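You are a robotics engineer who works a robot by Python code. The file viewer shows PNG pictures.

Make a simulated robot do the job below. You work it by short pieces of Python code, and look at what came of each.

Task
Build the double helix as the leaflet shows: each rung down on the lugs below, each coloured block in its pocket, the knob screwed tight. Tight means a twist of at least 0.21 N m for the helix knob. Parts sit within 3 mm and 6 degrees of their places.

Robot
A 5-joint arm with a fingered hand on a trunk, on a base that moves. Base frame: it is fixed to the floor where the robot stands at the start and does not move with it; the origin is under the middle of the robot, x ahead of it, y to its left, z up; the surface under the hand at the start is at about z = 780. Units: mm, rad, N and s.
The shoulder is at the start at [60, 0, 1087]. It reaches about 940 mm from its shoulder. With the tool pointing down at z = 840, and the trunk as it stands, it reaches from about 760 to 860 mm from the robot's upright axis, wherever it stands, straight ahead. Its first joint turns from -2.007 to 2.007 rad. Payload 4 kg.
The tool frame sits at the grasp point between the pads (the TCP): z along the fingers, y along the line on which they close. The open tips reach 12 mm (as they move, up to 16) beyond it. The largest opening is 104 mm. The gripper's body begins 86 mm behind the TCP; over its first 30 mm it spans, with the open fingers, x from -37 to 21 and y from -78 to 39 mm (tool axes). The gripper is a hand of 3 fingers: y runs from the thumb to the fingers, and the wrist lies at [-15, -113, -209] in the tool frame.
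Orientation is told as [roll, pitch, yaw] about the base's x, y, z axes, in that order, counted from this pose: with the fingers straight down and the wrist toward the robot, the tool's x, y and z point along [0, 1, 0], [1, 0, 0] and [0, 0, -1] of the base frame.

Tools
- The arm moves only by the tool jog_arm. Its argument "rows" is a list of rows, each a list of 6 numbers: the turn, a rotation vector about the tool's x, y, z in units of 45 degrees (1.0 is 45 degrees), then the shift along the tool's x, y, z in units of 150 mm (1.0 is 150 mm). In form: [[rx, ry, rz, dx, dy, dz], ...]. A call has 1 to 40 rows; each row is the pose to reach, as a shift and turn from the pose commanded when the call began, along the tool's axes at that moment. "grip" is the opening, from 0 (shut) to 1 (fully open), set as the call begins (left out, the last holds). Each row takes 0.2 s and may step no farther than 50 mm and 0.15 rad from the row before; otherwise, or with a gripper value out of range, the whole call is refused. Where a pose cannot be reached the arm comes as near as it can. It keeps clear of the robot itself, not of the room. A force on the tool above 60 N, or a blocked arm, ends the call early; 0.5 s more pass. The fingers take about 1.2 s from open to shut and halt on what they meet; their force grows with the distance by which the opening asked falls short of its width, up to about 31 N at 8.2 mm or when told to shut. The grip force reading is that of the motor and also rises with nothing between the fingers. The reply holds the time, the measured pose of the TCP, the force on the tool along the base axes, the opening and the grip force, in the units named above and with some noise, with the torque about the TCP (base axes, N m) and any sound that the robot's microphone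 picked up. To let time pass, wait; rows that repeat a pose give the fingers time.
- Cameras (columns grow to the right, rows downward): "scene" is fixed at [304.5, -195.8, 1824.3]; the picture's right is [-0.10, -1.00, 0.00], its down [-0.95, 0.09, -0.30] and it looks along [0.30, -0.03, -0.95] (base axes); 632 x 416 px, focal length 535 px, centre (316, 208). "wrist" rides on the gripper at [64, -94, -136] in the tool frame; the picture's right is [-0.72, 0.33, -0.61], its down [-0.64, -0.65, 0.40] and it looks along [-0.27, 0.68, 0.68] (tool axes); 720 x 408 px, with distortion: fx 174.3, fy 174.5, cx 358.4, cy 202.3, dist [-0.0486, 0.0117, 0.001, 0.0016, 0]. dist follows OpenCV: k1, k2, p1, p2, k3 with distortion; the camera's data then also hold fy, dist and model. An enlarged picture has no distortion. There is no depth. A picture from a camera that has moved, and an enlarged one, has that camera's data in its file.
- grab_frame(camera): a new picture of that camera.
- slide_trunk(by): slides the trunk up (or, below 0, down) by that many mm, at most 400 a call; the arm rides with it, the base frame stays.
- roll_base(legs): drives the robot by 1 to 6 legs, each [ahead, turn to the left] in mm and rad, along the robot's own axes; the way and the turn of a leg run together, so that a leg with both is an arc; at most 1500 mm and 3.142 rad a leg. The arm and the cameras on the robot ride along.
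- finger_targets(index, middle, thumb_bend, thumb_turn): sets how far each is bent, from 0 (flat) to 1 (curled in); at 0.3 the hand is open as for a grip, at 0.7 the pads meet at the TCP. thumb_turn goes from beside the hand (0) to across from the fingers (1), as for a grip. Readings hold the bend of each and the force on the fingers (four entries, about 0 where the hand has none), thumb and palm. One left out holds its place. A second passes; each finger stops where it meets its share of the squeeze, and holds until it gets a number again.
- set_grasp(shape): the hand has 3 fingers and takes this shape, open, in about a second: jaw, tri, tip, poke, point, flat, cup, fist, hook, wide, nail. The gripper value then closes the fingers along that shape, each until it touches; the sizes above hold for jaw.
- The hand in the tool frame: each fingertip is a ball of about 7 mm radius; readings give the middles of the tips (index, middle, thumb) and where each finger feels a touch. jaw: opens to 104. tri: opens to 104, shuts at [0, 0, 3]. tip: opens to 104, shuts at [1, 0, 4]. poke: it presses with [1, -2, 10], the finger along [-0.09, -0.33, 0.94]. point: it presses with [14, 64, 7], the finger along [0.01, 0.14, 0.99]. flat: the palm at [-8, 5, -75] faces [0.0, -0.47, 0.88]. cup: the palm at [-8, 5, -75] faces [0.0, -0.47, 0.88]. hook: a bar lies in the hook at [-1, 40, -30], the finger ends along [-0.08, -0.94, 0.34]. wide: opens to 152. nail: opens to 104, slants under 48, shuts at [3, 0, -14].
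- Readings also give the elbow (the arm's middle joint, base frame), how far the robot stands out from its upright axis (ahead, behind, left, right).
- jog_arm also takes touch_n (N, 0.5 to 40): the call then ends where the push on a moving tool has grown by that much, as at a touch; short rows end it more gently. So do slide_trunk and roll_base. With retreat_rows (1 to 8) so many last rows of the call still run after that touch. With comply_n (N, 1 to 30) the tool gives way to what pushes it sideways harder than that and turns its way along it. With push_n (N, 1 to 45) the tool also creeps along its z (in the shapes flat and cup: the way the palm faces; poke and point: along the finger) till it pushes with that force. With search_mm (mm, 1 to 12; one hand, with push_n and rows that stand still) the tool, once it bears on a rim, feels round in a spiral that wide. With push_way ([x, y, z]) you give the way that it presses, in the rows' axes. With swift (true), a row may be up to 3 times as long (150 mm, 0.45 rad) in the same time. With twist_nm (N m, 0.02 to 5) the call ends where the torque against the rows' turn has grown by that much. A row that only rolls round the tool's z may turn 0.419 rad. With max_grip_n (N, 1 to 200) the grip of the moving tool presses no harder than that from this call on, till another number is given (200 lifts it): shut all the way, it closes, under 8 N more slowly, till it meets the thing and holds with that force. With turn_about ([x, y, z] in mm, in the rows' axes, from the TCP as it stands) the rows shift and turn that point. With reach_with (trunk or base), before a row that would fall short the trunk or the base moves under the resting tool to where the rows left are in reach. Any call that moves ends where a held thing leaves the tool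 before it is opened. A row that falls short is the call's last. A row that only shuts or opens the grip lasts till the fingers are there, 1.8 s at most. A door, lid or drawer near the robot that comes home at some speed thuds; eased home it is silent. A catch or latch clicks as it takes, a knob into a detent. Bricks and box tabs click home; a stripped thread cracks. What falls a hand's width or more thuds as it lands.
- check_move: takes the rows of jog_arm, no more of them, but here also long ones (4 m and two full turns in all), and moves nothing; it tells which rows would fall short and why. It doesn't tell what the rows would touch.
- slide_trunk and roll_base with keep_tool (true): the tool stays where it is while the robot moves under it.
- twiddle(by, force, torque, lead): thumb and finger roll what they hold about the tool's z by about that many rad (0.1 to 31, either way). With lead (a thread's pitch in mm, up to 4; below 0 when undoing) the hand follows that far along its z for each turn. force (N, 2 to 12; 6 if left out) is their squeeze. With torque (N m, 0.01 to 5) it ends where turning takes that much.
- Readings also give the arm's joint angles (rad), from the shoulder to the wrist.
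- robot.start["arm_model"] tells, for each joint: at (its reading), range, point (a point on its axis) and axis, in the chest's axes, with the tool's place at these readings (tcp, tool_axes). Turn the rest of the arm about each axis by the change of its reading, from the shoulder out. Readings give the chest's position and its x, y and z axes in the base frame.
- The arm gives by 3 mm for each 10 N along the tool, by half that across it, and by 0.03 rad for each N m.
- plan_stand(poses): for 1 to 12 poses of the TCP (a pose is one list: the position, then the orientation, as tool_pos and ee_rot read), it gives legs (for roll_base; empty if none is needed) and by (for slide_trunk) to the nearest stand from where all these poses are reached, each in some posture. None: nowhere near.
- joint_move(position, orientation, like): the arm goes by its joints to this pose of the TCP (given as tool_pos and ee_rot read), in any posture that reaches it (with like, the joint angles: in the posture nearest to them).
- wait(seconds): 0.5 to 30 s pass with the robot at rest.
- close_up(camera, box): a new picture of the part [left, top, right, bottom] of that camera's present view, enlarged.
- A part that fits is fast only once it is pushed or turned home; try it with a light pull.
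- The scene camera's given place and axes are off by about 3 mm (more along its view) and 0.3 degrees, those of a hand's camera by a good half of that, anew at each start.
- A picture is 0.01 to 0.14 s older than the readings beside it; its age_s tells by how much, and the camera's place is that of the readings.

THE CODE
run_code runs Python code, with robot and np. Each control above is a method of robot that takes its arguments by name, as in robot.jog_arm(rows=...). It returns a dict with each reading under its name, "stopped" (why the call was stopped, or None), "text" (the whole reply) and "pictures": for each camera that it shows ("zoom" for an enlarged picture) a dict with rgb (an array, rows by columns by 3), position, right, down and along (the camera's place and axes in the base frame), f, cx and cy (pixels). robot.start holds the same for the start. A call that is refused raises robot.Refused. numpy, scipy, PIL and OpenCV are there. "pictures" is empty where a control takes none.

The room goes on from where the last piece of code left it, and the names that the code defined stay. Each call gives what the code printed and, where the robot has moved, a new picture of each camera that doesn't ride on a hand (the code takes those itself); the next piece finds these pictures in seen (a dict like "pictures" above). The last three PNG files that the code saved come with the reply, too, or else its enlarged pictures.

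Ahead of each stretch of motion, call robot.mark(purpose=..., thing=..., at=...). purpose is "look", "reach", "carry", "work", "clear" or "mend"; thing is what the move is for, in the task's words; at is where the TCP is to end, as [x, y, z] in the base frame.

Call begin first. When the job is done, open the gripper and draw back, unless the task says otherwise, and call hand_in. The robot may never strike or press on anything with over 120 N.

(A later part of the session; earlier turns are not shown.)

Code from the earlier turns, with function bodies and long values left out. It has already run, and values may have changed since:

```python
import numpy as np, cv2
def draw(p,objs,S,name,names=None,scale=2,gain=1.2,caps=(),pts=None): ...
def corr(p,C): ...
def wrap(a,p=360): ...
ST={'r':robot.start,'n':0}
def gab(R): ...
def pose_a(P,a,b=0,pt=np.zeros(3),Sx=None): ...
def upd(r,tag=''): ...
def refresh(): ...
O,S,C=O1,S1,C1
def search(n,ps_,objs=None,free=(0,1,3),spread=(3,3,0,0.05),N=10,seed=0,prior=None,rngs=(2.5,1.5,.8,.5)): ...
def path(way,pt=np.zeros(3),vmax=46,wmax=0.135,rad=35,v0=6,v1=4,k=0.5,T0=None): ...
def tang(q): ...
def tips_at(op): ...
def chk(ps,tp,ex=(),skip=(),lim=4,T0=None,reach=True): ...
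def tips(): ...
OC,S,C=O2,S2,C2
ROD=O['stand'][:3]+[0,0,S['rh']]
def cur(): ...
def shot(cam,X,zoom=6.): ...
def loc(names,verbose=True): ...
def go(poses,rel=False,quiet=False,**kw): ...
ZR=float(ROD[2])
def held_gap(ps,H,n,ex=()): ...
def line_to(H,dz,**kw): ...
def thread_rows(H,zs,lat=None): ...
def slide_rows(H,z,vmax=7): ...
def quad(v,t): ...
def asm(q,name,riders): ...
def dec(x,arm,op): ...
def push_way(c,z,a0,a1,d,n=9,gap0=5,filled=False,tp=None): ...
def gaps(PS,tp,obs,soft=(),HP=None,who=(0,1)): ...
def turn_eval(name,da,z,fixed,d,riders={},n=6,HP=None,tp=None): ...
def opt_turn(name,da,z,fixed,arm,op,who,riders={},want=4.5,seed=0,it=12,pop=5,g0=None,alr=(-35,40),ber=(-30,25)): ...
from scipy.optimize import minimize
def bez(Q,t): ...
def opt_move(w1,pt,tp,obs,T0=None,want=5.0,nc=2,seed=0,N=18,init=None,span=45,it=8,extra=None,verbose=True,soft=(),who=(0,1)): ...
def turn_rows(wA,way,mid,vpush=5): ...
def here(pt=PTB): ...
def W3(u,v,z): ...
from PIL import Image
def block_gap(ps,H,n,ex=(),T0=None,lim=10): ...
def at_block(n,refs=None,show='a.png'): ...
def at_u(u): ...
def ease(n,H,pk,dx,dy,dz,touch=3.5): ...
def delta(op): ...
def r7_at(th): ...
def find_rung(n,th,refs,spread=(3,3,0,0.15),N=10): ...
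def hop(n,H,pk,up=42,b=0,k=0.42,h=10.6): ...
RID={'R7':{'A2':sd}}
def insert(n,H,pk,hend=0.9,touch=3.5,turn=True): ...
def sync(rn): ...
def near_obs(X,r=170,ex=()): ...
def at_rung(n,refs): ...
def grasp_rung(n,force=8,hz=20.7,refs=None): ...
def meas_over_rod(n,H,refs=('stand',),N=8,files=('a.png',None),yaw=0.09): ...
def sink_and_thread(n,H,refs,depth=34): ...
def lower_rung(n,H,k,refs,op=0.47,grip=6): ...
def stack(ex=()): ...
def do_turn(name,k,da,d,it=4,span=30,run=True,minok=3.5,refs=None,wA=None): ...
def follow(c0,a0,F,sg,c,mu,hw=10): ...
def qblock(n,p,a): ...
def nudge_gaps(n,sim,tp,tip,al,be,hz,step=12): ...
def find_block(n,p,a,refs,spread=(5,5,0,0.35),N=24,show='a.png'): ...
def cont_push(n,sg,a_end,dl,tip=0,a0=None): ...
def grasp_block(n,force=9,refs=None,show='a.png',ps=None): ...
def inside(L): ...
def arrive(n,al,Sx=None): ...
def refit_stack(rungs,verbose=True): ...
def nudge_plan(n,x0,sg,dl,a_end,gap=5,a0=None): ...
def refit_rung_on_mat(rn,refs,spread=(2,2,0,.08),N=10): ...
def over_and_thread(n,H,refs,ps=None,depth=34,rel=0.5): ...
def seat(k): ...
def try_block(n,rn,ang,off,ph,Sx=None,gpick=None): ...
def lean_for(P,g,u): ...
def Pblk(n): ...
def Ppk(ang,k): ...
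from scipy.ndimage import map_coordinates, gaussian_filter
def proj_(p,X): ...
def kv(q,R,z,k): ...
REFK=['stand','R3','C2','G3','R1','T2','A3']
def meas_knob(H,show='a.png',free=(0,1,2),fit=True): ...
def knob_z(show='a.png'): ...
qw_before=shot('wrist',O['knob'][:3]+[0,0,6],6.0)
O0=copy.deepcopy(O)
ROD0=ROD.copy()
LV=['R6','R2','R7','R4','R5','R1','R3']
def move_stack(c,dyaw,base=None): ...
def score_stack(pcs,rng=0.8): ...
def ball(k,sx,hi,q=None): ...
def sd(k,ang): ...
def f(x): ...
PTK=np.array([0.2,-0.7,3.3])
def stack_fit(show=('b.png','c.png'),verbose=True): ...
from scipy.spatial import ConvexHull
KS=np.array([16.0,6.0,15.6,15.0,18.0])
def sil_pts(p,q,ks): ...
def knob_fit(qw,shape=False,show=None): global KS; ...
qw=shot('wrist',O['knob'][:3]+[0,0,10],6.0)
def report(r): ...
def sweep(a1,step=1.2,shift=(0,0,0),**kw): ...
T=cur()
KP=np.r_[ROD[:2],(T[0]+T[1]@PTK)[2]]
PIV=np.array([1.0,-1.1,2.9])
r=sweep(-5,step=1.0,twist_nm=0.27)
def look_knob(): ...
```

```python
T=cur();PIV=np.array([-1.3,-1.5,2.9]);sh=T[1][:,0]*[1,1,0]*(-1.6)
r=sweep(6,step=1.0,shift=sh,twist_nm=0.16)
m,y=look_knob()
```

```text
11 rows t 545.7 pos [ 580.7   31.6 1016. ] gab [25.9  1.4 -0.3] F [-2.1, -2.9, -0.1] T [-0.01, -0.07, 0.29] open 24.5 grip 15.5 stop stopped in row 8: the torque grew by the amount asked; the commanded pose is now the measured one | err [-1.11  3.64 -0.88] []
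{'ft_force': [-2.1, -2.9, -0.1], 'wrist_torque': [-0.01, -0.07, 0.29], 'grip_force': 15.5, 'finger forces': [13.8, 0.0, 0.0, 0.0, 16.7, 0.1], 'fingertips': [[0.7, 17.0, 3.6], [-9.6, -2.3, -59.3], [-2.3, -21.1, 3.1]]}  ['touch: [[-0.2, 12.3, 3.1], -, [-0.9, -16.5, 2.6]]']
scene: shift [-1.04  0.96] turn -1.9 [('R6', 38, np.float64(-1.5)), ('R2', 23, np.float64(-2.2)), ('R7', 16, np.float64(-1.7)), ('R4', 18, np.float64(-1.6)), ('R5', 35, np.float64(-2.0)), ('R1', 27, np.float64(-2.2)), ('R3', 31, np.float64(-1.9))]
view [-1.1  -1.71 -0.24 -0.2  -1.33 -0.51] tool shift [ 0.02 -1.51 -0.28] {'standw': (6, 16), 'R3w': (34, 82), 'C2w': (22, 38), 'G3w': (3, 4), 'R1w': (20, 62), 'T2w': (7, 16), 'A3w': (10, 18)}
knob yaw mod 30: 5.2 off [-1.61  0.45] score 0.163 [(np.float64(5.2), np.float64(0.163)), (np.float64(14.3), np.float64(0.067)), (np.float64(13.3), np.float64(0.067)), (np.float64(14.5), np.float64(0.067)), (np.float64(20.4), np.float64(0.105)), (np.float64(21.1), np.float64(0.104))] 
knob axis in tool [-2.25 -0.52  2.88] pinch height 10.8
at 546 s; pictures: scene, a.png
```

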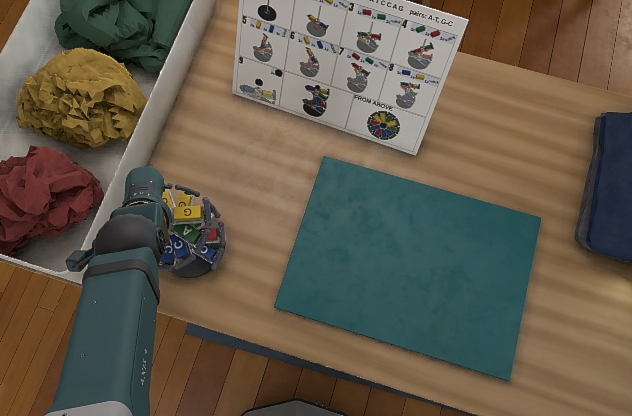

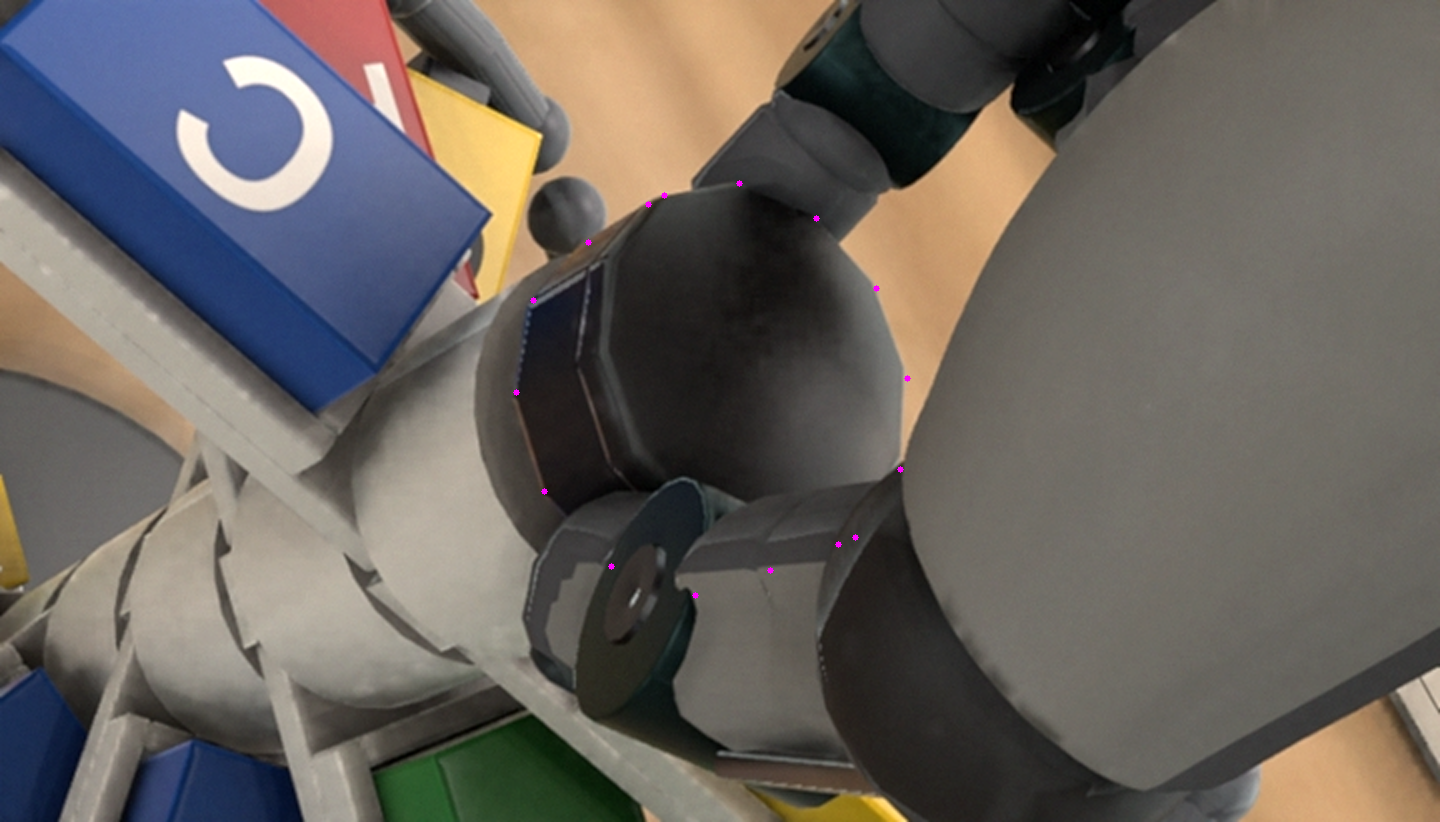

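```python
r=upd(robot.wait(seconds=0.5),'jog');report(r)
for k in LV+['stand','knob']: O[k][:2]+=m[:2];O[k][3]+=m[2]
ROD[:2]+=m[:2]
for k in LV: sync(k)
m,y=look_knob()
```

```text
{'ft_force': [-1.5, -3.0, -0.3], 'wrist_torque': [0.02, -0.06, 0.24], 'grip_force': 15.1, 'finger forces': [13.6, 0.0, 0.0, 0.0, 16.8, 0.0], 'fingertips': [[0.7, 17.0, 3.6], [-9.6, -2.3, -59.3], [-2.3, -21.1, 3.1]]} [-2.01, -3.48, -0.02] ['mean force: [-2.01, -3.48, -0.02]', 'touch: [[0.4, 13.3, 3.2], -, [-1.1, -16.8, 2.3]]']
scene: shift [-0.08  0.09] turn 0.1 [('R6', 39, np.float64(0.7)), ('R2', 28, np.float64(-0.8)), ('R7', 19, np.float64(0.2)), ('R4', 21, np.float64(0.2)), ('R5', 41, np.float64(-0.1)), ('R1', 28, np.float64(-0.1)), ('R3', 33, np.float64(0.1))]
view [-0.75 -1.32  1.25 -0.47 -0.93  0.53] tool shift [-0.22 -0.91  0.7 ] {'standw': (13, 18), 'R3w': (75, 118), 'C2w': (37, 45), 'G3w': (8, 10), 'R1w': (36, 86), 'T2w': (19, 19), 'A3w': (36, 39)}
knob yaw mod 30: 7.1 off [-0.12 -0.12] score 0.177 [(np.float64(6.7), np.float64(0.177)), (np.float64(7.1), np.float64(0.177)), (np.float64(7.1), np.float64(0.177)), (np.float64(6.7), np.float64(0.177)), (np.float64(7.1), np.float64(0.177)), (np.float64(6.7), np.float64(0.177))] 
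knob axis in tool [-1.86 -1.27  2.89] pinch height 11.8
at 546 s; pictures: scene, a.png
```

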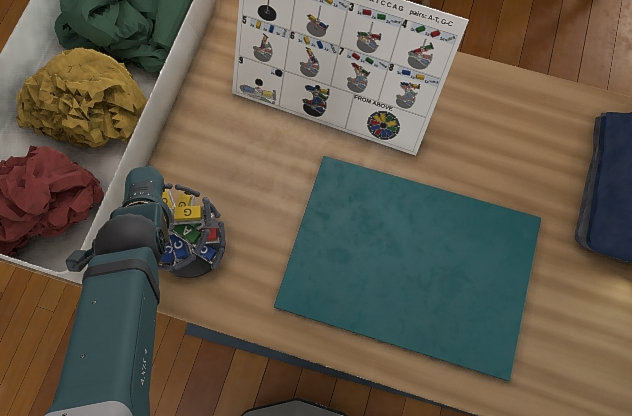

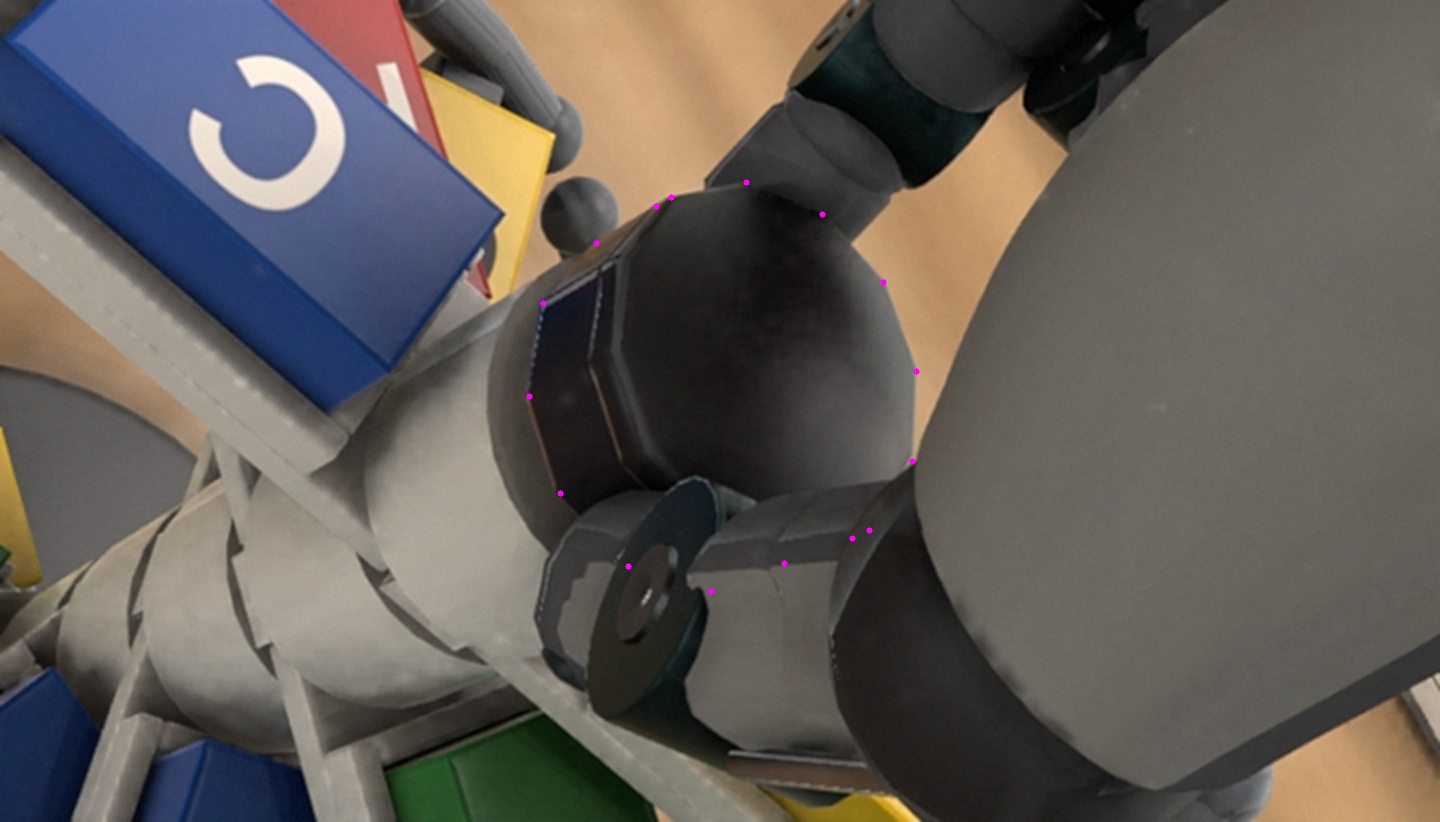

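```python
keep=O['knob'].copy()
O['knob']=np.r_[ROD0[:2],ZR-14.7,0.];yb=knob_fit(qw_before,show='b.png');O['knob']=keep
turn=wrap(tang(O['R6'])-tang(O0['R6']));print('stand turned %.1f; knob against the stand, mod 30: %.1f'%(turn,(y-turn-yb)%30-30),'stand moved',np.linalg.norm(ROD[:2]-ROD0[:2]).round(1))
```

```text
knob yaw mod 30: 26.5 off [-0.55 -0.07] score 0.230 [(np.float64(26.5), np.float64(0.23)), (np.float64(26.5), np.float64(0.23)), (np.float64(26.5), np.float64(0.23)), (np.float64(26.5), np.float64(0.23)), (np.float64(26.3), np.float64(0.23)), (np.float64(26.5), np.float64(0.23))] 
stand turned -16.5; knob against the stand, mod 30: -2.9 stand moved 16.2
at 546 s; pictures: b.png
```

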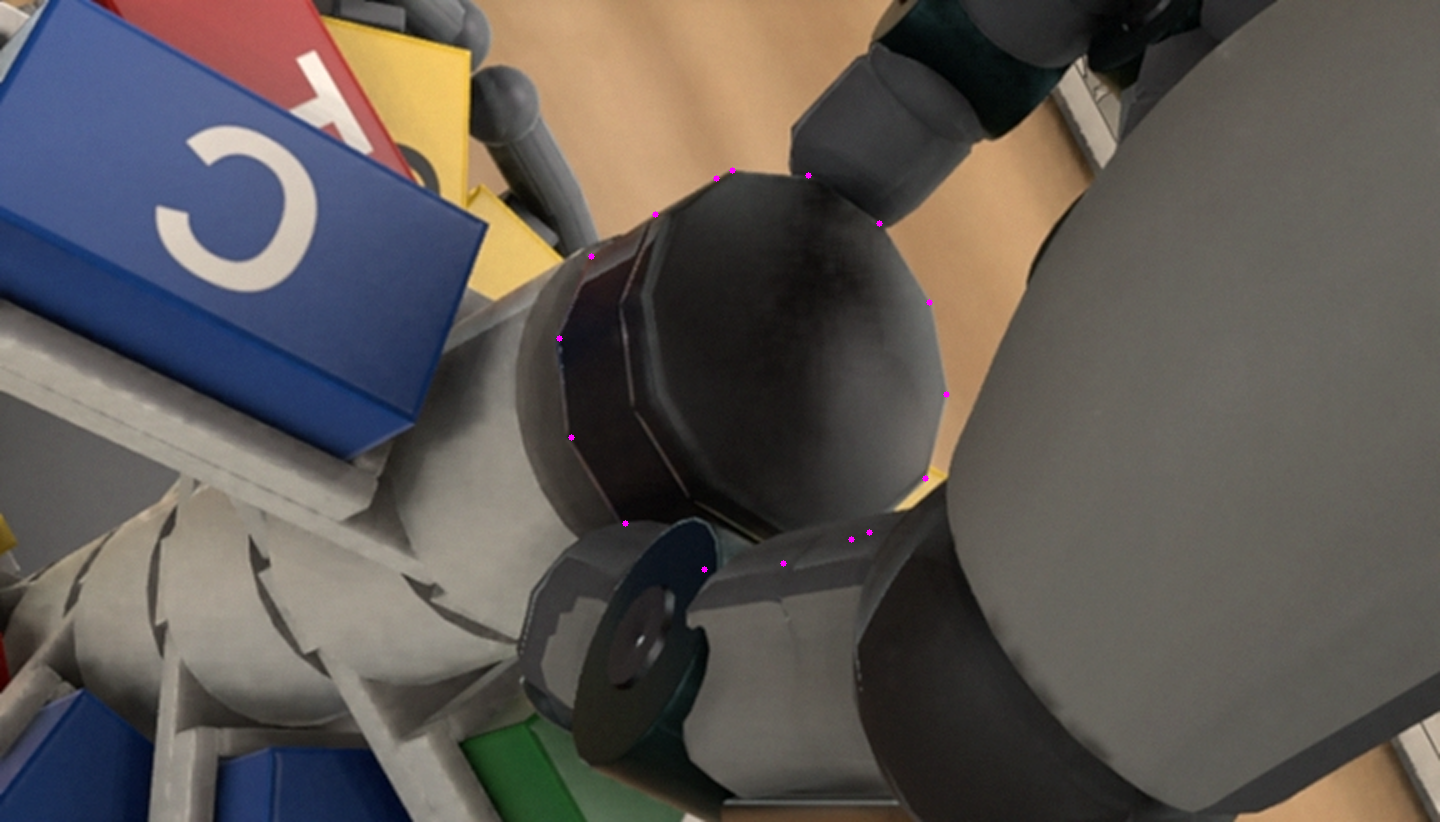

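```python
PIV=np.array([-1.5,-1.5,2.9]);g=gab(cur()[1])
r=sweep(g[1]+3.6,step=0.9,shift=(-0.5,-0.9,-0.5),twist_nm=0.09,max_grip_n=18)
m,y=look_knob()
```

```text
5 rows t 547.8 pos [ 581.1   31.8 1015.3] gab [20.9  5.  -0.3] F [-0.4, -2.8, -0.3] T [0.01, -0.04, 0.35] open 23.9 grip 18.3 stop None | err [-0.94  1.64 -0.9 ] []
{'ft_force': [-0.4, -2.8, -0.3], 'wrist_torque': [0.01, -0.04, 0.35], 'grip_force': 18.3, 'finger forces': [18.0, 0.0, 0.0, 0.0, 18.5, 0.0], 'fingertips': [[0.7, 17.0, 3.6], [-9.6, -2.3, -59.3], [-0.9, -21.6, 2.2]]}  ['touch: [[0.3, 14.1, 3.5], -, [0.1, -16.6, 2.3]]']
scene: shift [-0.63  1.19] turn -1.2 [('R6', 35, np.float64(-0.7)), ('R2', 24, np.float64(-1.8)), ('R7', 16, np.float64(-1.1)), ('R4', 17, np.float64(-1.1)), ('R5', 16, np.float64(-1.4)), ('R1', 18, np.float64(-0.8)), ('R3', 30, np.float64(-1.6))]
view [-1.45 -1.31  0.55  0.46 -1.19  0.22] tool shift [ 0.68 -1.35  0.42] {'standw': (5, 15), 'R3w': (30, 78), 'C2w': (31, 45), 'R1w': (19, 57), 'T2w': (8, 14), 'A3w': (12, 17)}
knob yaw mod 30: 0.1 off [-1.44  0.04] score 0.155 [(np.float64(0.1), np.float64(0.155)), (np.float64(0.1), np.float64(0.155)), (np.float64(0.1), np.float64(0.155)), (np.float64(0.1), np.float64(0.155)), (np.float64(0.1), np.float64(0.155)), (np.float64(0.1), np.float64(0.155))] 
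knob axis in tool [-1.21 -0.52  2.93] pinch height 10.8
at 548 s; pictures: scene, a.png
```

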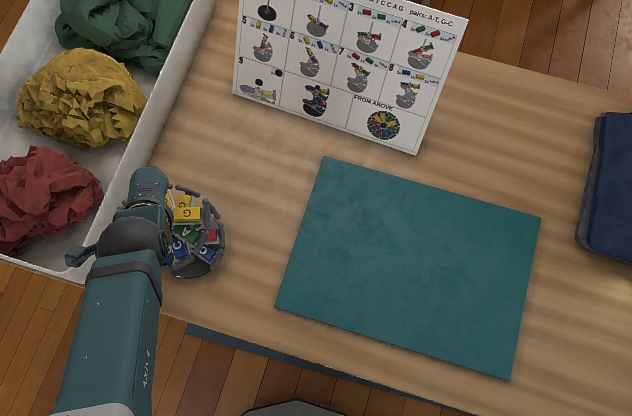

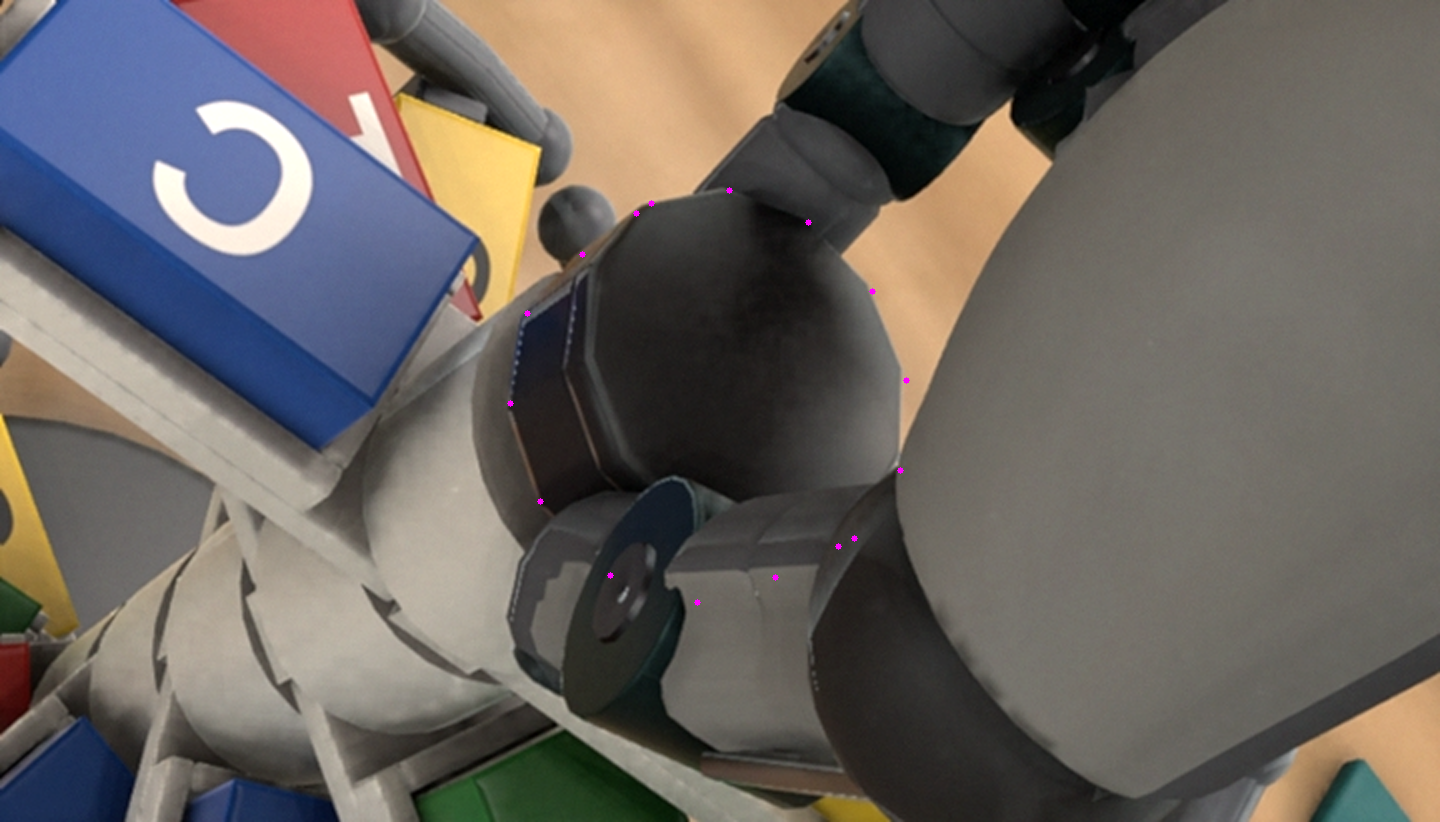

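```python
for k in LV+['stand','knob']: O[k][:2]+=m[:2];O[k][3]+=m[2]
ROD[:2]+=m[:2]
for k in LV: sync(k)
T=cur();g=gab(T[1]);s=T[0]+T[1]@PTK
ps=[T]+path([(s+[0,0,55],g[1],0),(W3(-110,135,1085),g[1],0)],pt=PTK,rad=[30],v0=3,v1=6,k=0.45)
cl=chk(ps,tips_at(52),lim=12)
robot.mark(purpose='clear',thing='helix knob',at=list(map(float,ps[-1][0])))
r=go(ps,rel=0.9,grip=0.55,max_grip_n=200)
print([l for l in r['text'].split('\n') if 'sound' in l or 'hear' in l])
refresh();qs=shot('scene',O['R5'][:3]+[0,0,5],4.2)
for k in LV:
    q,e=search(k,[qs],free=(0,1,3),spread=(1,1,0,0.04),N=6,prior=0.2);O[k]=q;sync(k)
    print(k,'off rod',(q[:2]-ROD[:2]).round(1),'step from rung 1: %.1f'%wrap(tang(q)-tang(O['R6'])-36*LV.index(k),180),e)
draw(corr(qs,C),O,S,'a.png',names=[b for k in LV for b in RID[k]]+['knob'],caps=qs['caps'],gain=1.4)
qw=shot('wrist',O['R4'][:3]+[0,0,10],2.6);Image.fromarray(np.clip(qw['rgb']*1.4,0,255).astype('uint8')).resize((1440,816),Image.LANCZOS).save('b.png')
```

```text
12 rows; every row is in reach ; gaps {('th3', 'R3'): (11.2, 0), ('th3', 'knob'): (9.9, 0), ('ix3', 'knob'): (11.1, 0)}
12 rows t 550.6 pos [ 519.1  -96.9 1086.7] gab [7.1 5.3 0.3] F [0.4, -0.8, 0.2] T [0.0, 0.0, 0.04] open 57.1 grip 0.2 stop None | err [ 1.51 -0.41 -0.26] []
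[]
R6 off rod [ 0.7 -0.3] step from rung 1: 0.0 (9, 13, 0.059)
R2 off rod [-0.2 -0.1] step from rung 1: -1.4 (17, 33, 0.159)
R7 off rod [-0.2 -0.4] step from rung 1: -0.2 (13, 19, 0.069)
R4 off rod [-0.2 -1.2] step from rung 1: 1.4 (24, 43, 0.126)
R5 off rod [0.2 0. ] step from rung 1: -0.5 (28, 52, 0.091)
R1 off rod [-0.   0.1] step from rung 1: -1.0 (26, 38, 0.112)
R3 off rod [-0.3 -0. ] step from rung 1: -1.1 (80, 133, 0.104)
at 551 s; pictures: scene, a.png, b.png
```

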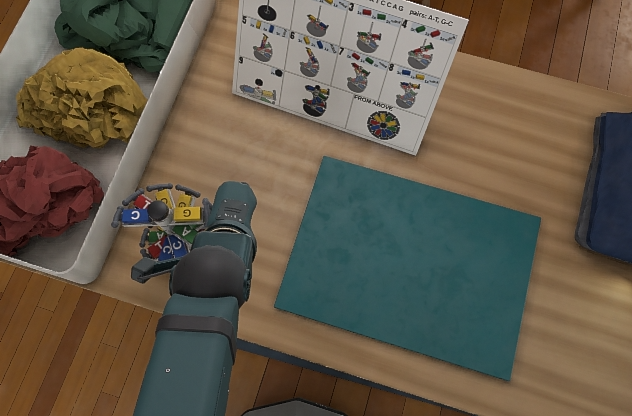

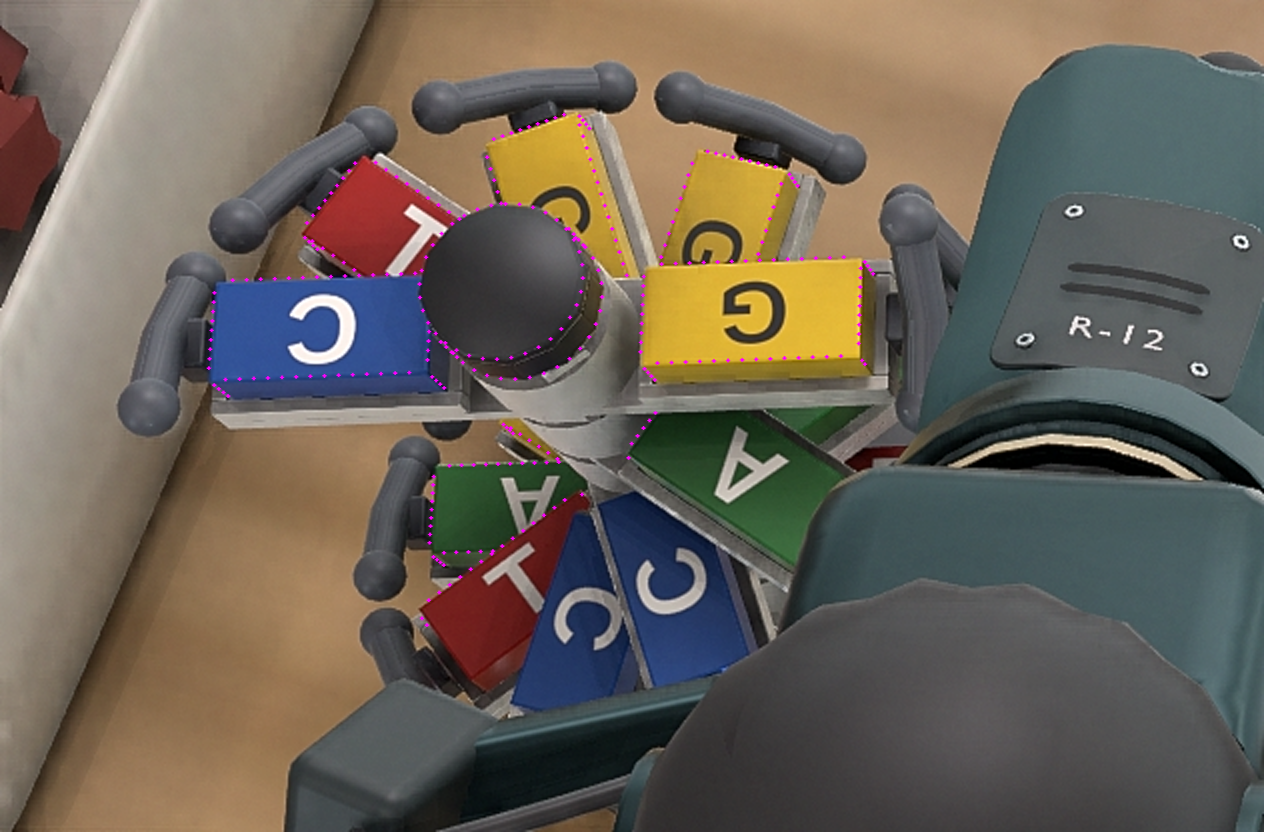

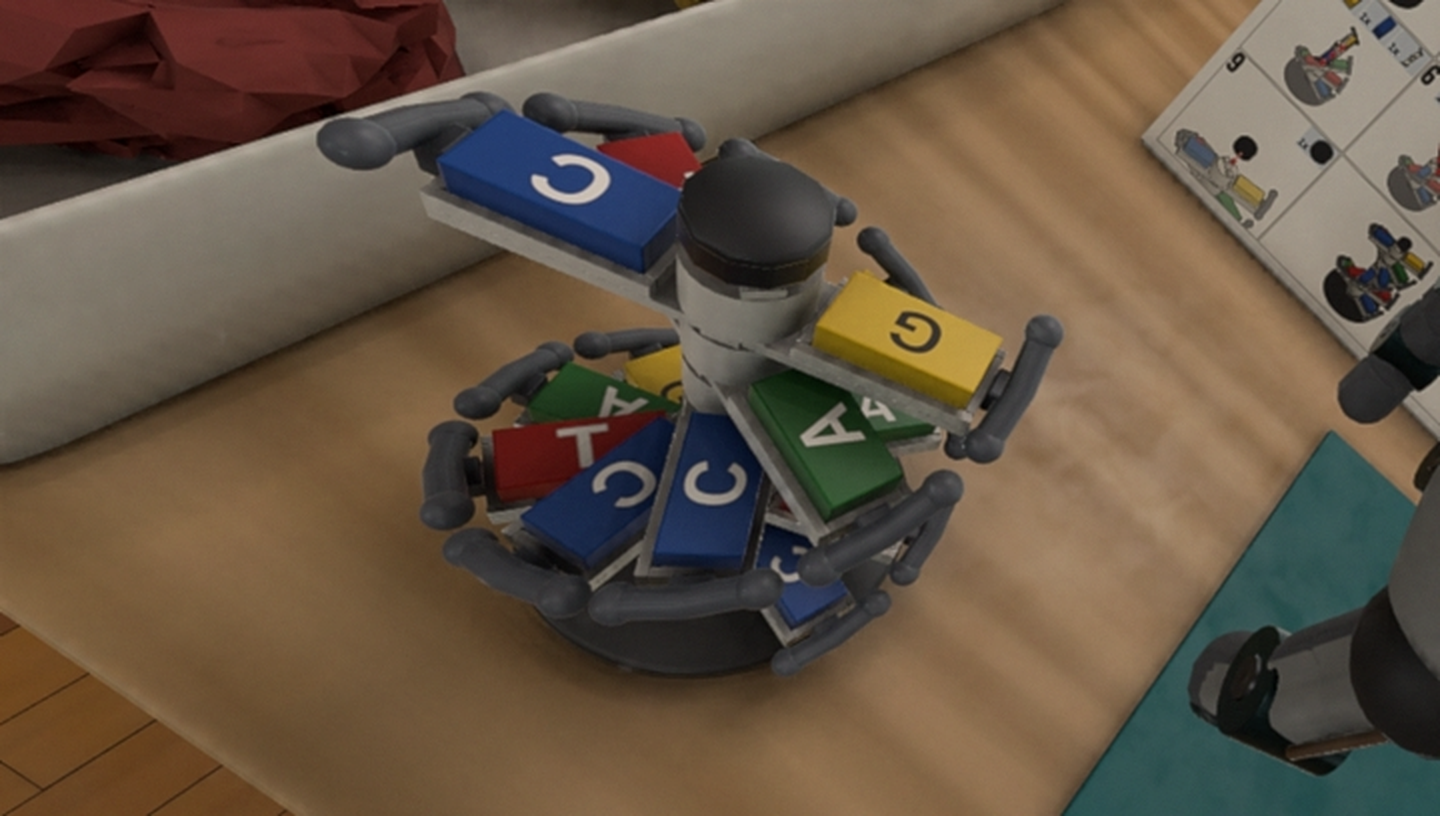

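```python
loc(REFK+['R5','R4'])
qs=shot('scene',O['R5'][:3]+[0,0,5],4.2);qw=shot('wrist',O['R4'][:3]+[0,0,10],3.0)
for i,k in enumerate(LV):
    q,e=search(k,[qs,qw],free=(0,1,2,3),spread=(.7,.7,2,0.03),N=6,prior=0.15);O[k]=q;sync(k)
    print('rung',i+1,'above its seat %.1f'%(q[2]-seat(i+1)),'off rod',(q[:2]-ROD[:2]).round(1),'off its step %.1f'%wrap(tang(q)-tang(O['R6'])-36*i,180),e[:2])
    for b in RID[k]:
        q0=np.array(O[b]);qb,e=search(b,[qs,qw],free=(0,1,2,3),spread=(.7,.7,2,0.03),N=5,prior=0.15)
        print('    ',b,'off its pocket',(qb[:3]-q0[:3]).round(1),'%.1f deg'%np.degrees(qb[3]-q0[3]),e[:2])
print('stand moved %.1f mm, turned %.1f deg'%(np.linalg.norm(ROD[:2]-ROD0[:2]),wrap(tang(O['R6'])-tang(O0['R6']))),'hand gap',gaps([cur()],tips(),stack()))
draw(corr(qw,C),O,S,'a.png',names=[b for k in LV for b in RID[k]]+['knob','stand'],caps=qw['caps'],gain=1.6)
```

```text
view [ 1.39 -0.17 -0.26 -0.04  1.05  0.38] tool shift [-0.04  1.23  0.29] {'standw': (7, 17), 'R3w': (77, 149), 'C2w': (38, 51), 'G3w': (29, 52), 'R1w': (51, 84), 'T2w': (13, 13), 'A3w': (35, 48), 'R5w': (32, 84), 'R4w': (14, 37)}
rung 1 above its seat -1.1 off rod [1.  0.1] off its step 0.0 (30, 68)
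     C4 off its pocket [ 0.7 -0.5  0.3] 1.2 deg (12, 21)
     G1 off its pocket [-3.4 -2.4  9.9] -0.3 deg (19, 33)
rung 2 above its seat -0.6 off rod [0.8 0.1] off its step -0.9 (33, 80)
     T1 off its pocket [-0.1  0.  -0.2] 1.4 deg (2, 8)
     A1 off its pocket [-1.9 -1.7  4.2] -0.2 deg (39, 62)
rung 3 above its seat 1.4 off rod [-0.1 -0.7] off its step 0.1 (28, 75)
     A2 off its pocket [0.2 0.1 0.5] -0.6 deg (10, 14)
     T3 off its pocket [-0.2 -0.5  0.1] -0.3 deg (25, 53)
rung 4 above its seat 1.2 off rod [-0.1 -0.3] off its step 0.6 (46, 111)
     G2 off its pocket [ 0.2 -0.3 -0.7] 0.4 deg (24, 35)
     C3 off its pocket [-0.3 -0.8  0.4] 0.6 deg (21, 40)
rung 5 above its seat -1.5 off rod [0.4 0.3] off its step -0.4 (60, 137)
     C1 off its pocket [-0.1 -0.5  0.1] 0.0 deg (26, 40)
     G4 off its pocket [ 0.1 -0.5 -0. ] 0.2 deg (23, 35)
rung 6 above its seat -0.5 off rod [0.1 0.2] off its step -0.8 (68, 122)
     T2 off its pocket [-0.8 -0.6  1.5] 0.1 deg (31, 43)
     A3 off its pocket [ 0.3 -0.1 -0.8] 0.6 deg (31, 56)
rung 7 above its seat -0.1 off rod [-0.2  0.2] off its step -1.0 (136, 277)
     C2 off its pocket [-0.2 -0.1  0. ] -0.2 deg (57, 106)
     G3 off its pocket [-0.3 -0.3 -0.2] -0.1 deg (92, 116)
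stand moved 17.4 mm, turned -17.8 deg hand gap [(99, '')]
at 551 s; pictures: a.png
```

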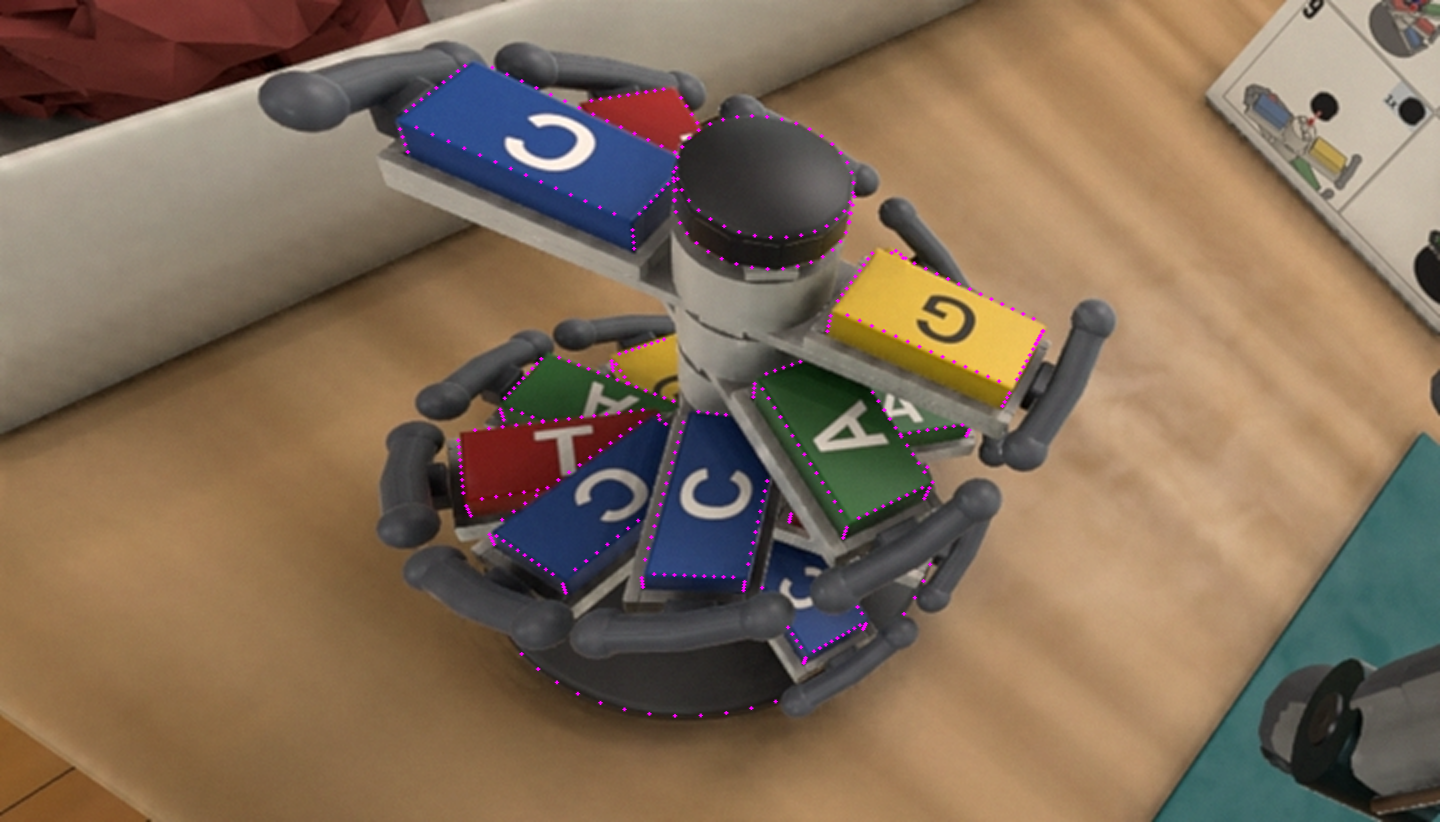

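```python
for k in LV: O[k][2]=seat(LV.index(k)+1);sync(k)
for k in('R6','R2'):
    O[k],e=search(k,[qs,qw],free=(0,1,3),spread=(.7,.7,0,0.02),N=5,prior=0.2);sync(k)
X=(O['G1'][:3]+O['A1'][:3])/2+[0,0,10]
pw=shot('wrist',X,9);ps_=shot('scene',X,8)
draw(corr(pw,C),O,S,'a.png',names=['G1','A1'],caps=pw['caps'],gain=2.0);draw(corr(ps_,C),O,S,'b.png',names=['G1','A1'],caps=ps_['caps'],gain=1.8)
for b in('G1','A1'):
    q0=np.array(O[b]);qb,e=search(b,[ps_,pw],free=(0,1,3),spread=(1,1,0,0.03),N=6);print(b,'at seated height, off its pocket',(qb[:2]-q0[:2]).round(1),'%.1f deg'%np.degrees(qb[3]-q0[3]),e)
```

```text
G1 at seated height, off its pocket [-0.   0.3] 0.5 deg (18, 29, 0.069)
A1 at seated height, off its pocket [-0.2 -0.4] 0.4 deg (34, 61, 0.122)
at 551 s; pictures: a.png, b.png
```

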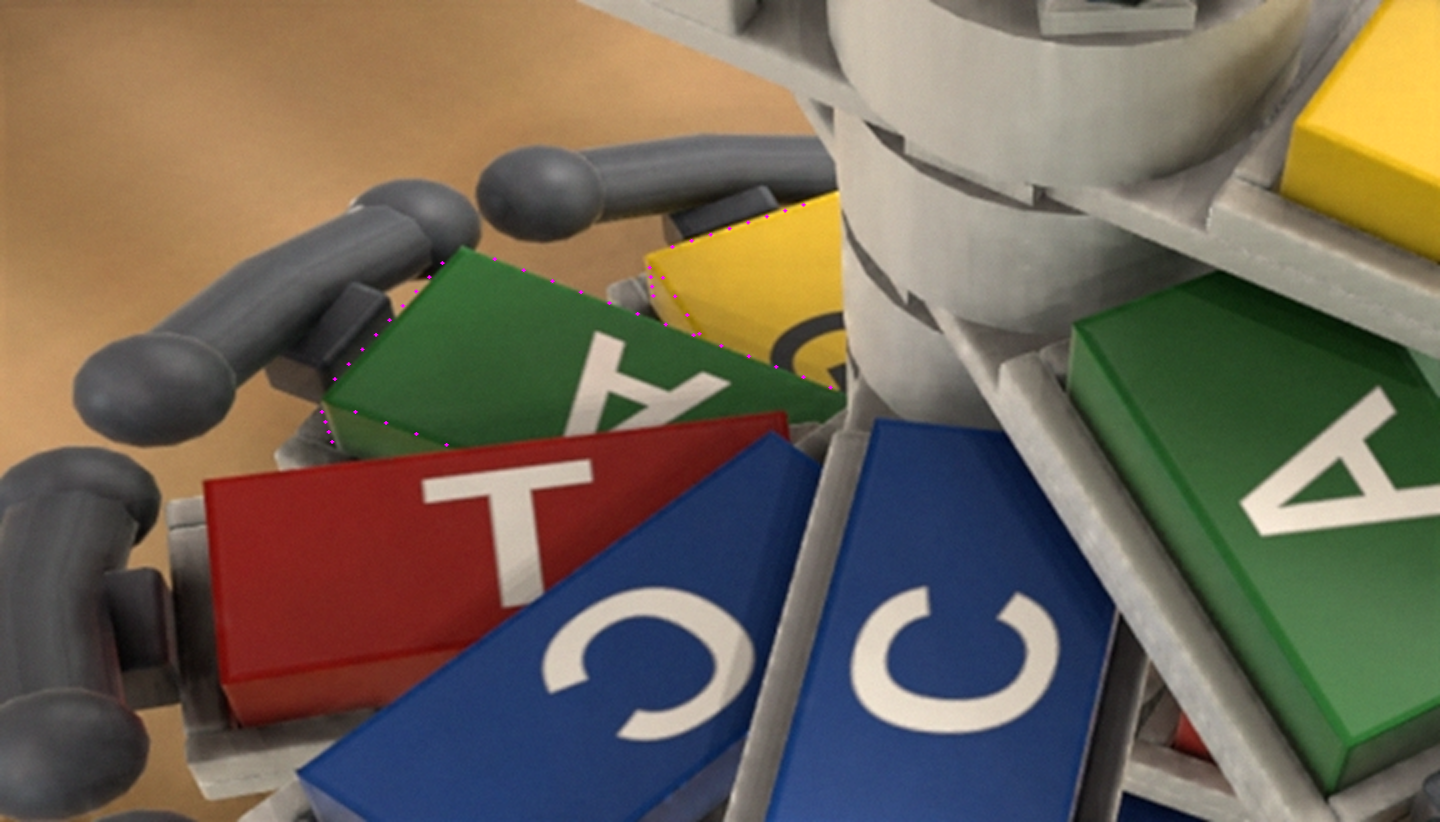

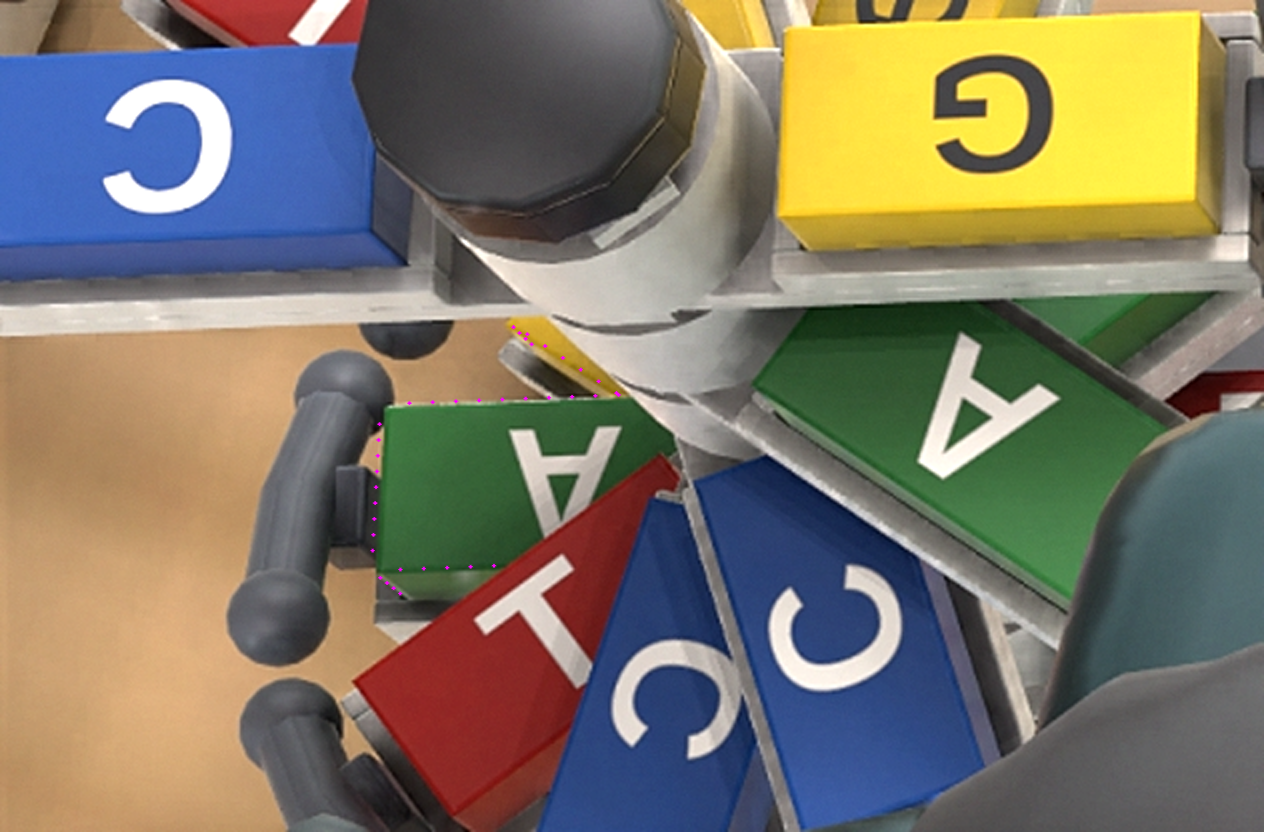

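Request:
hand_in()

```text
Handed in.
```

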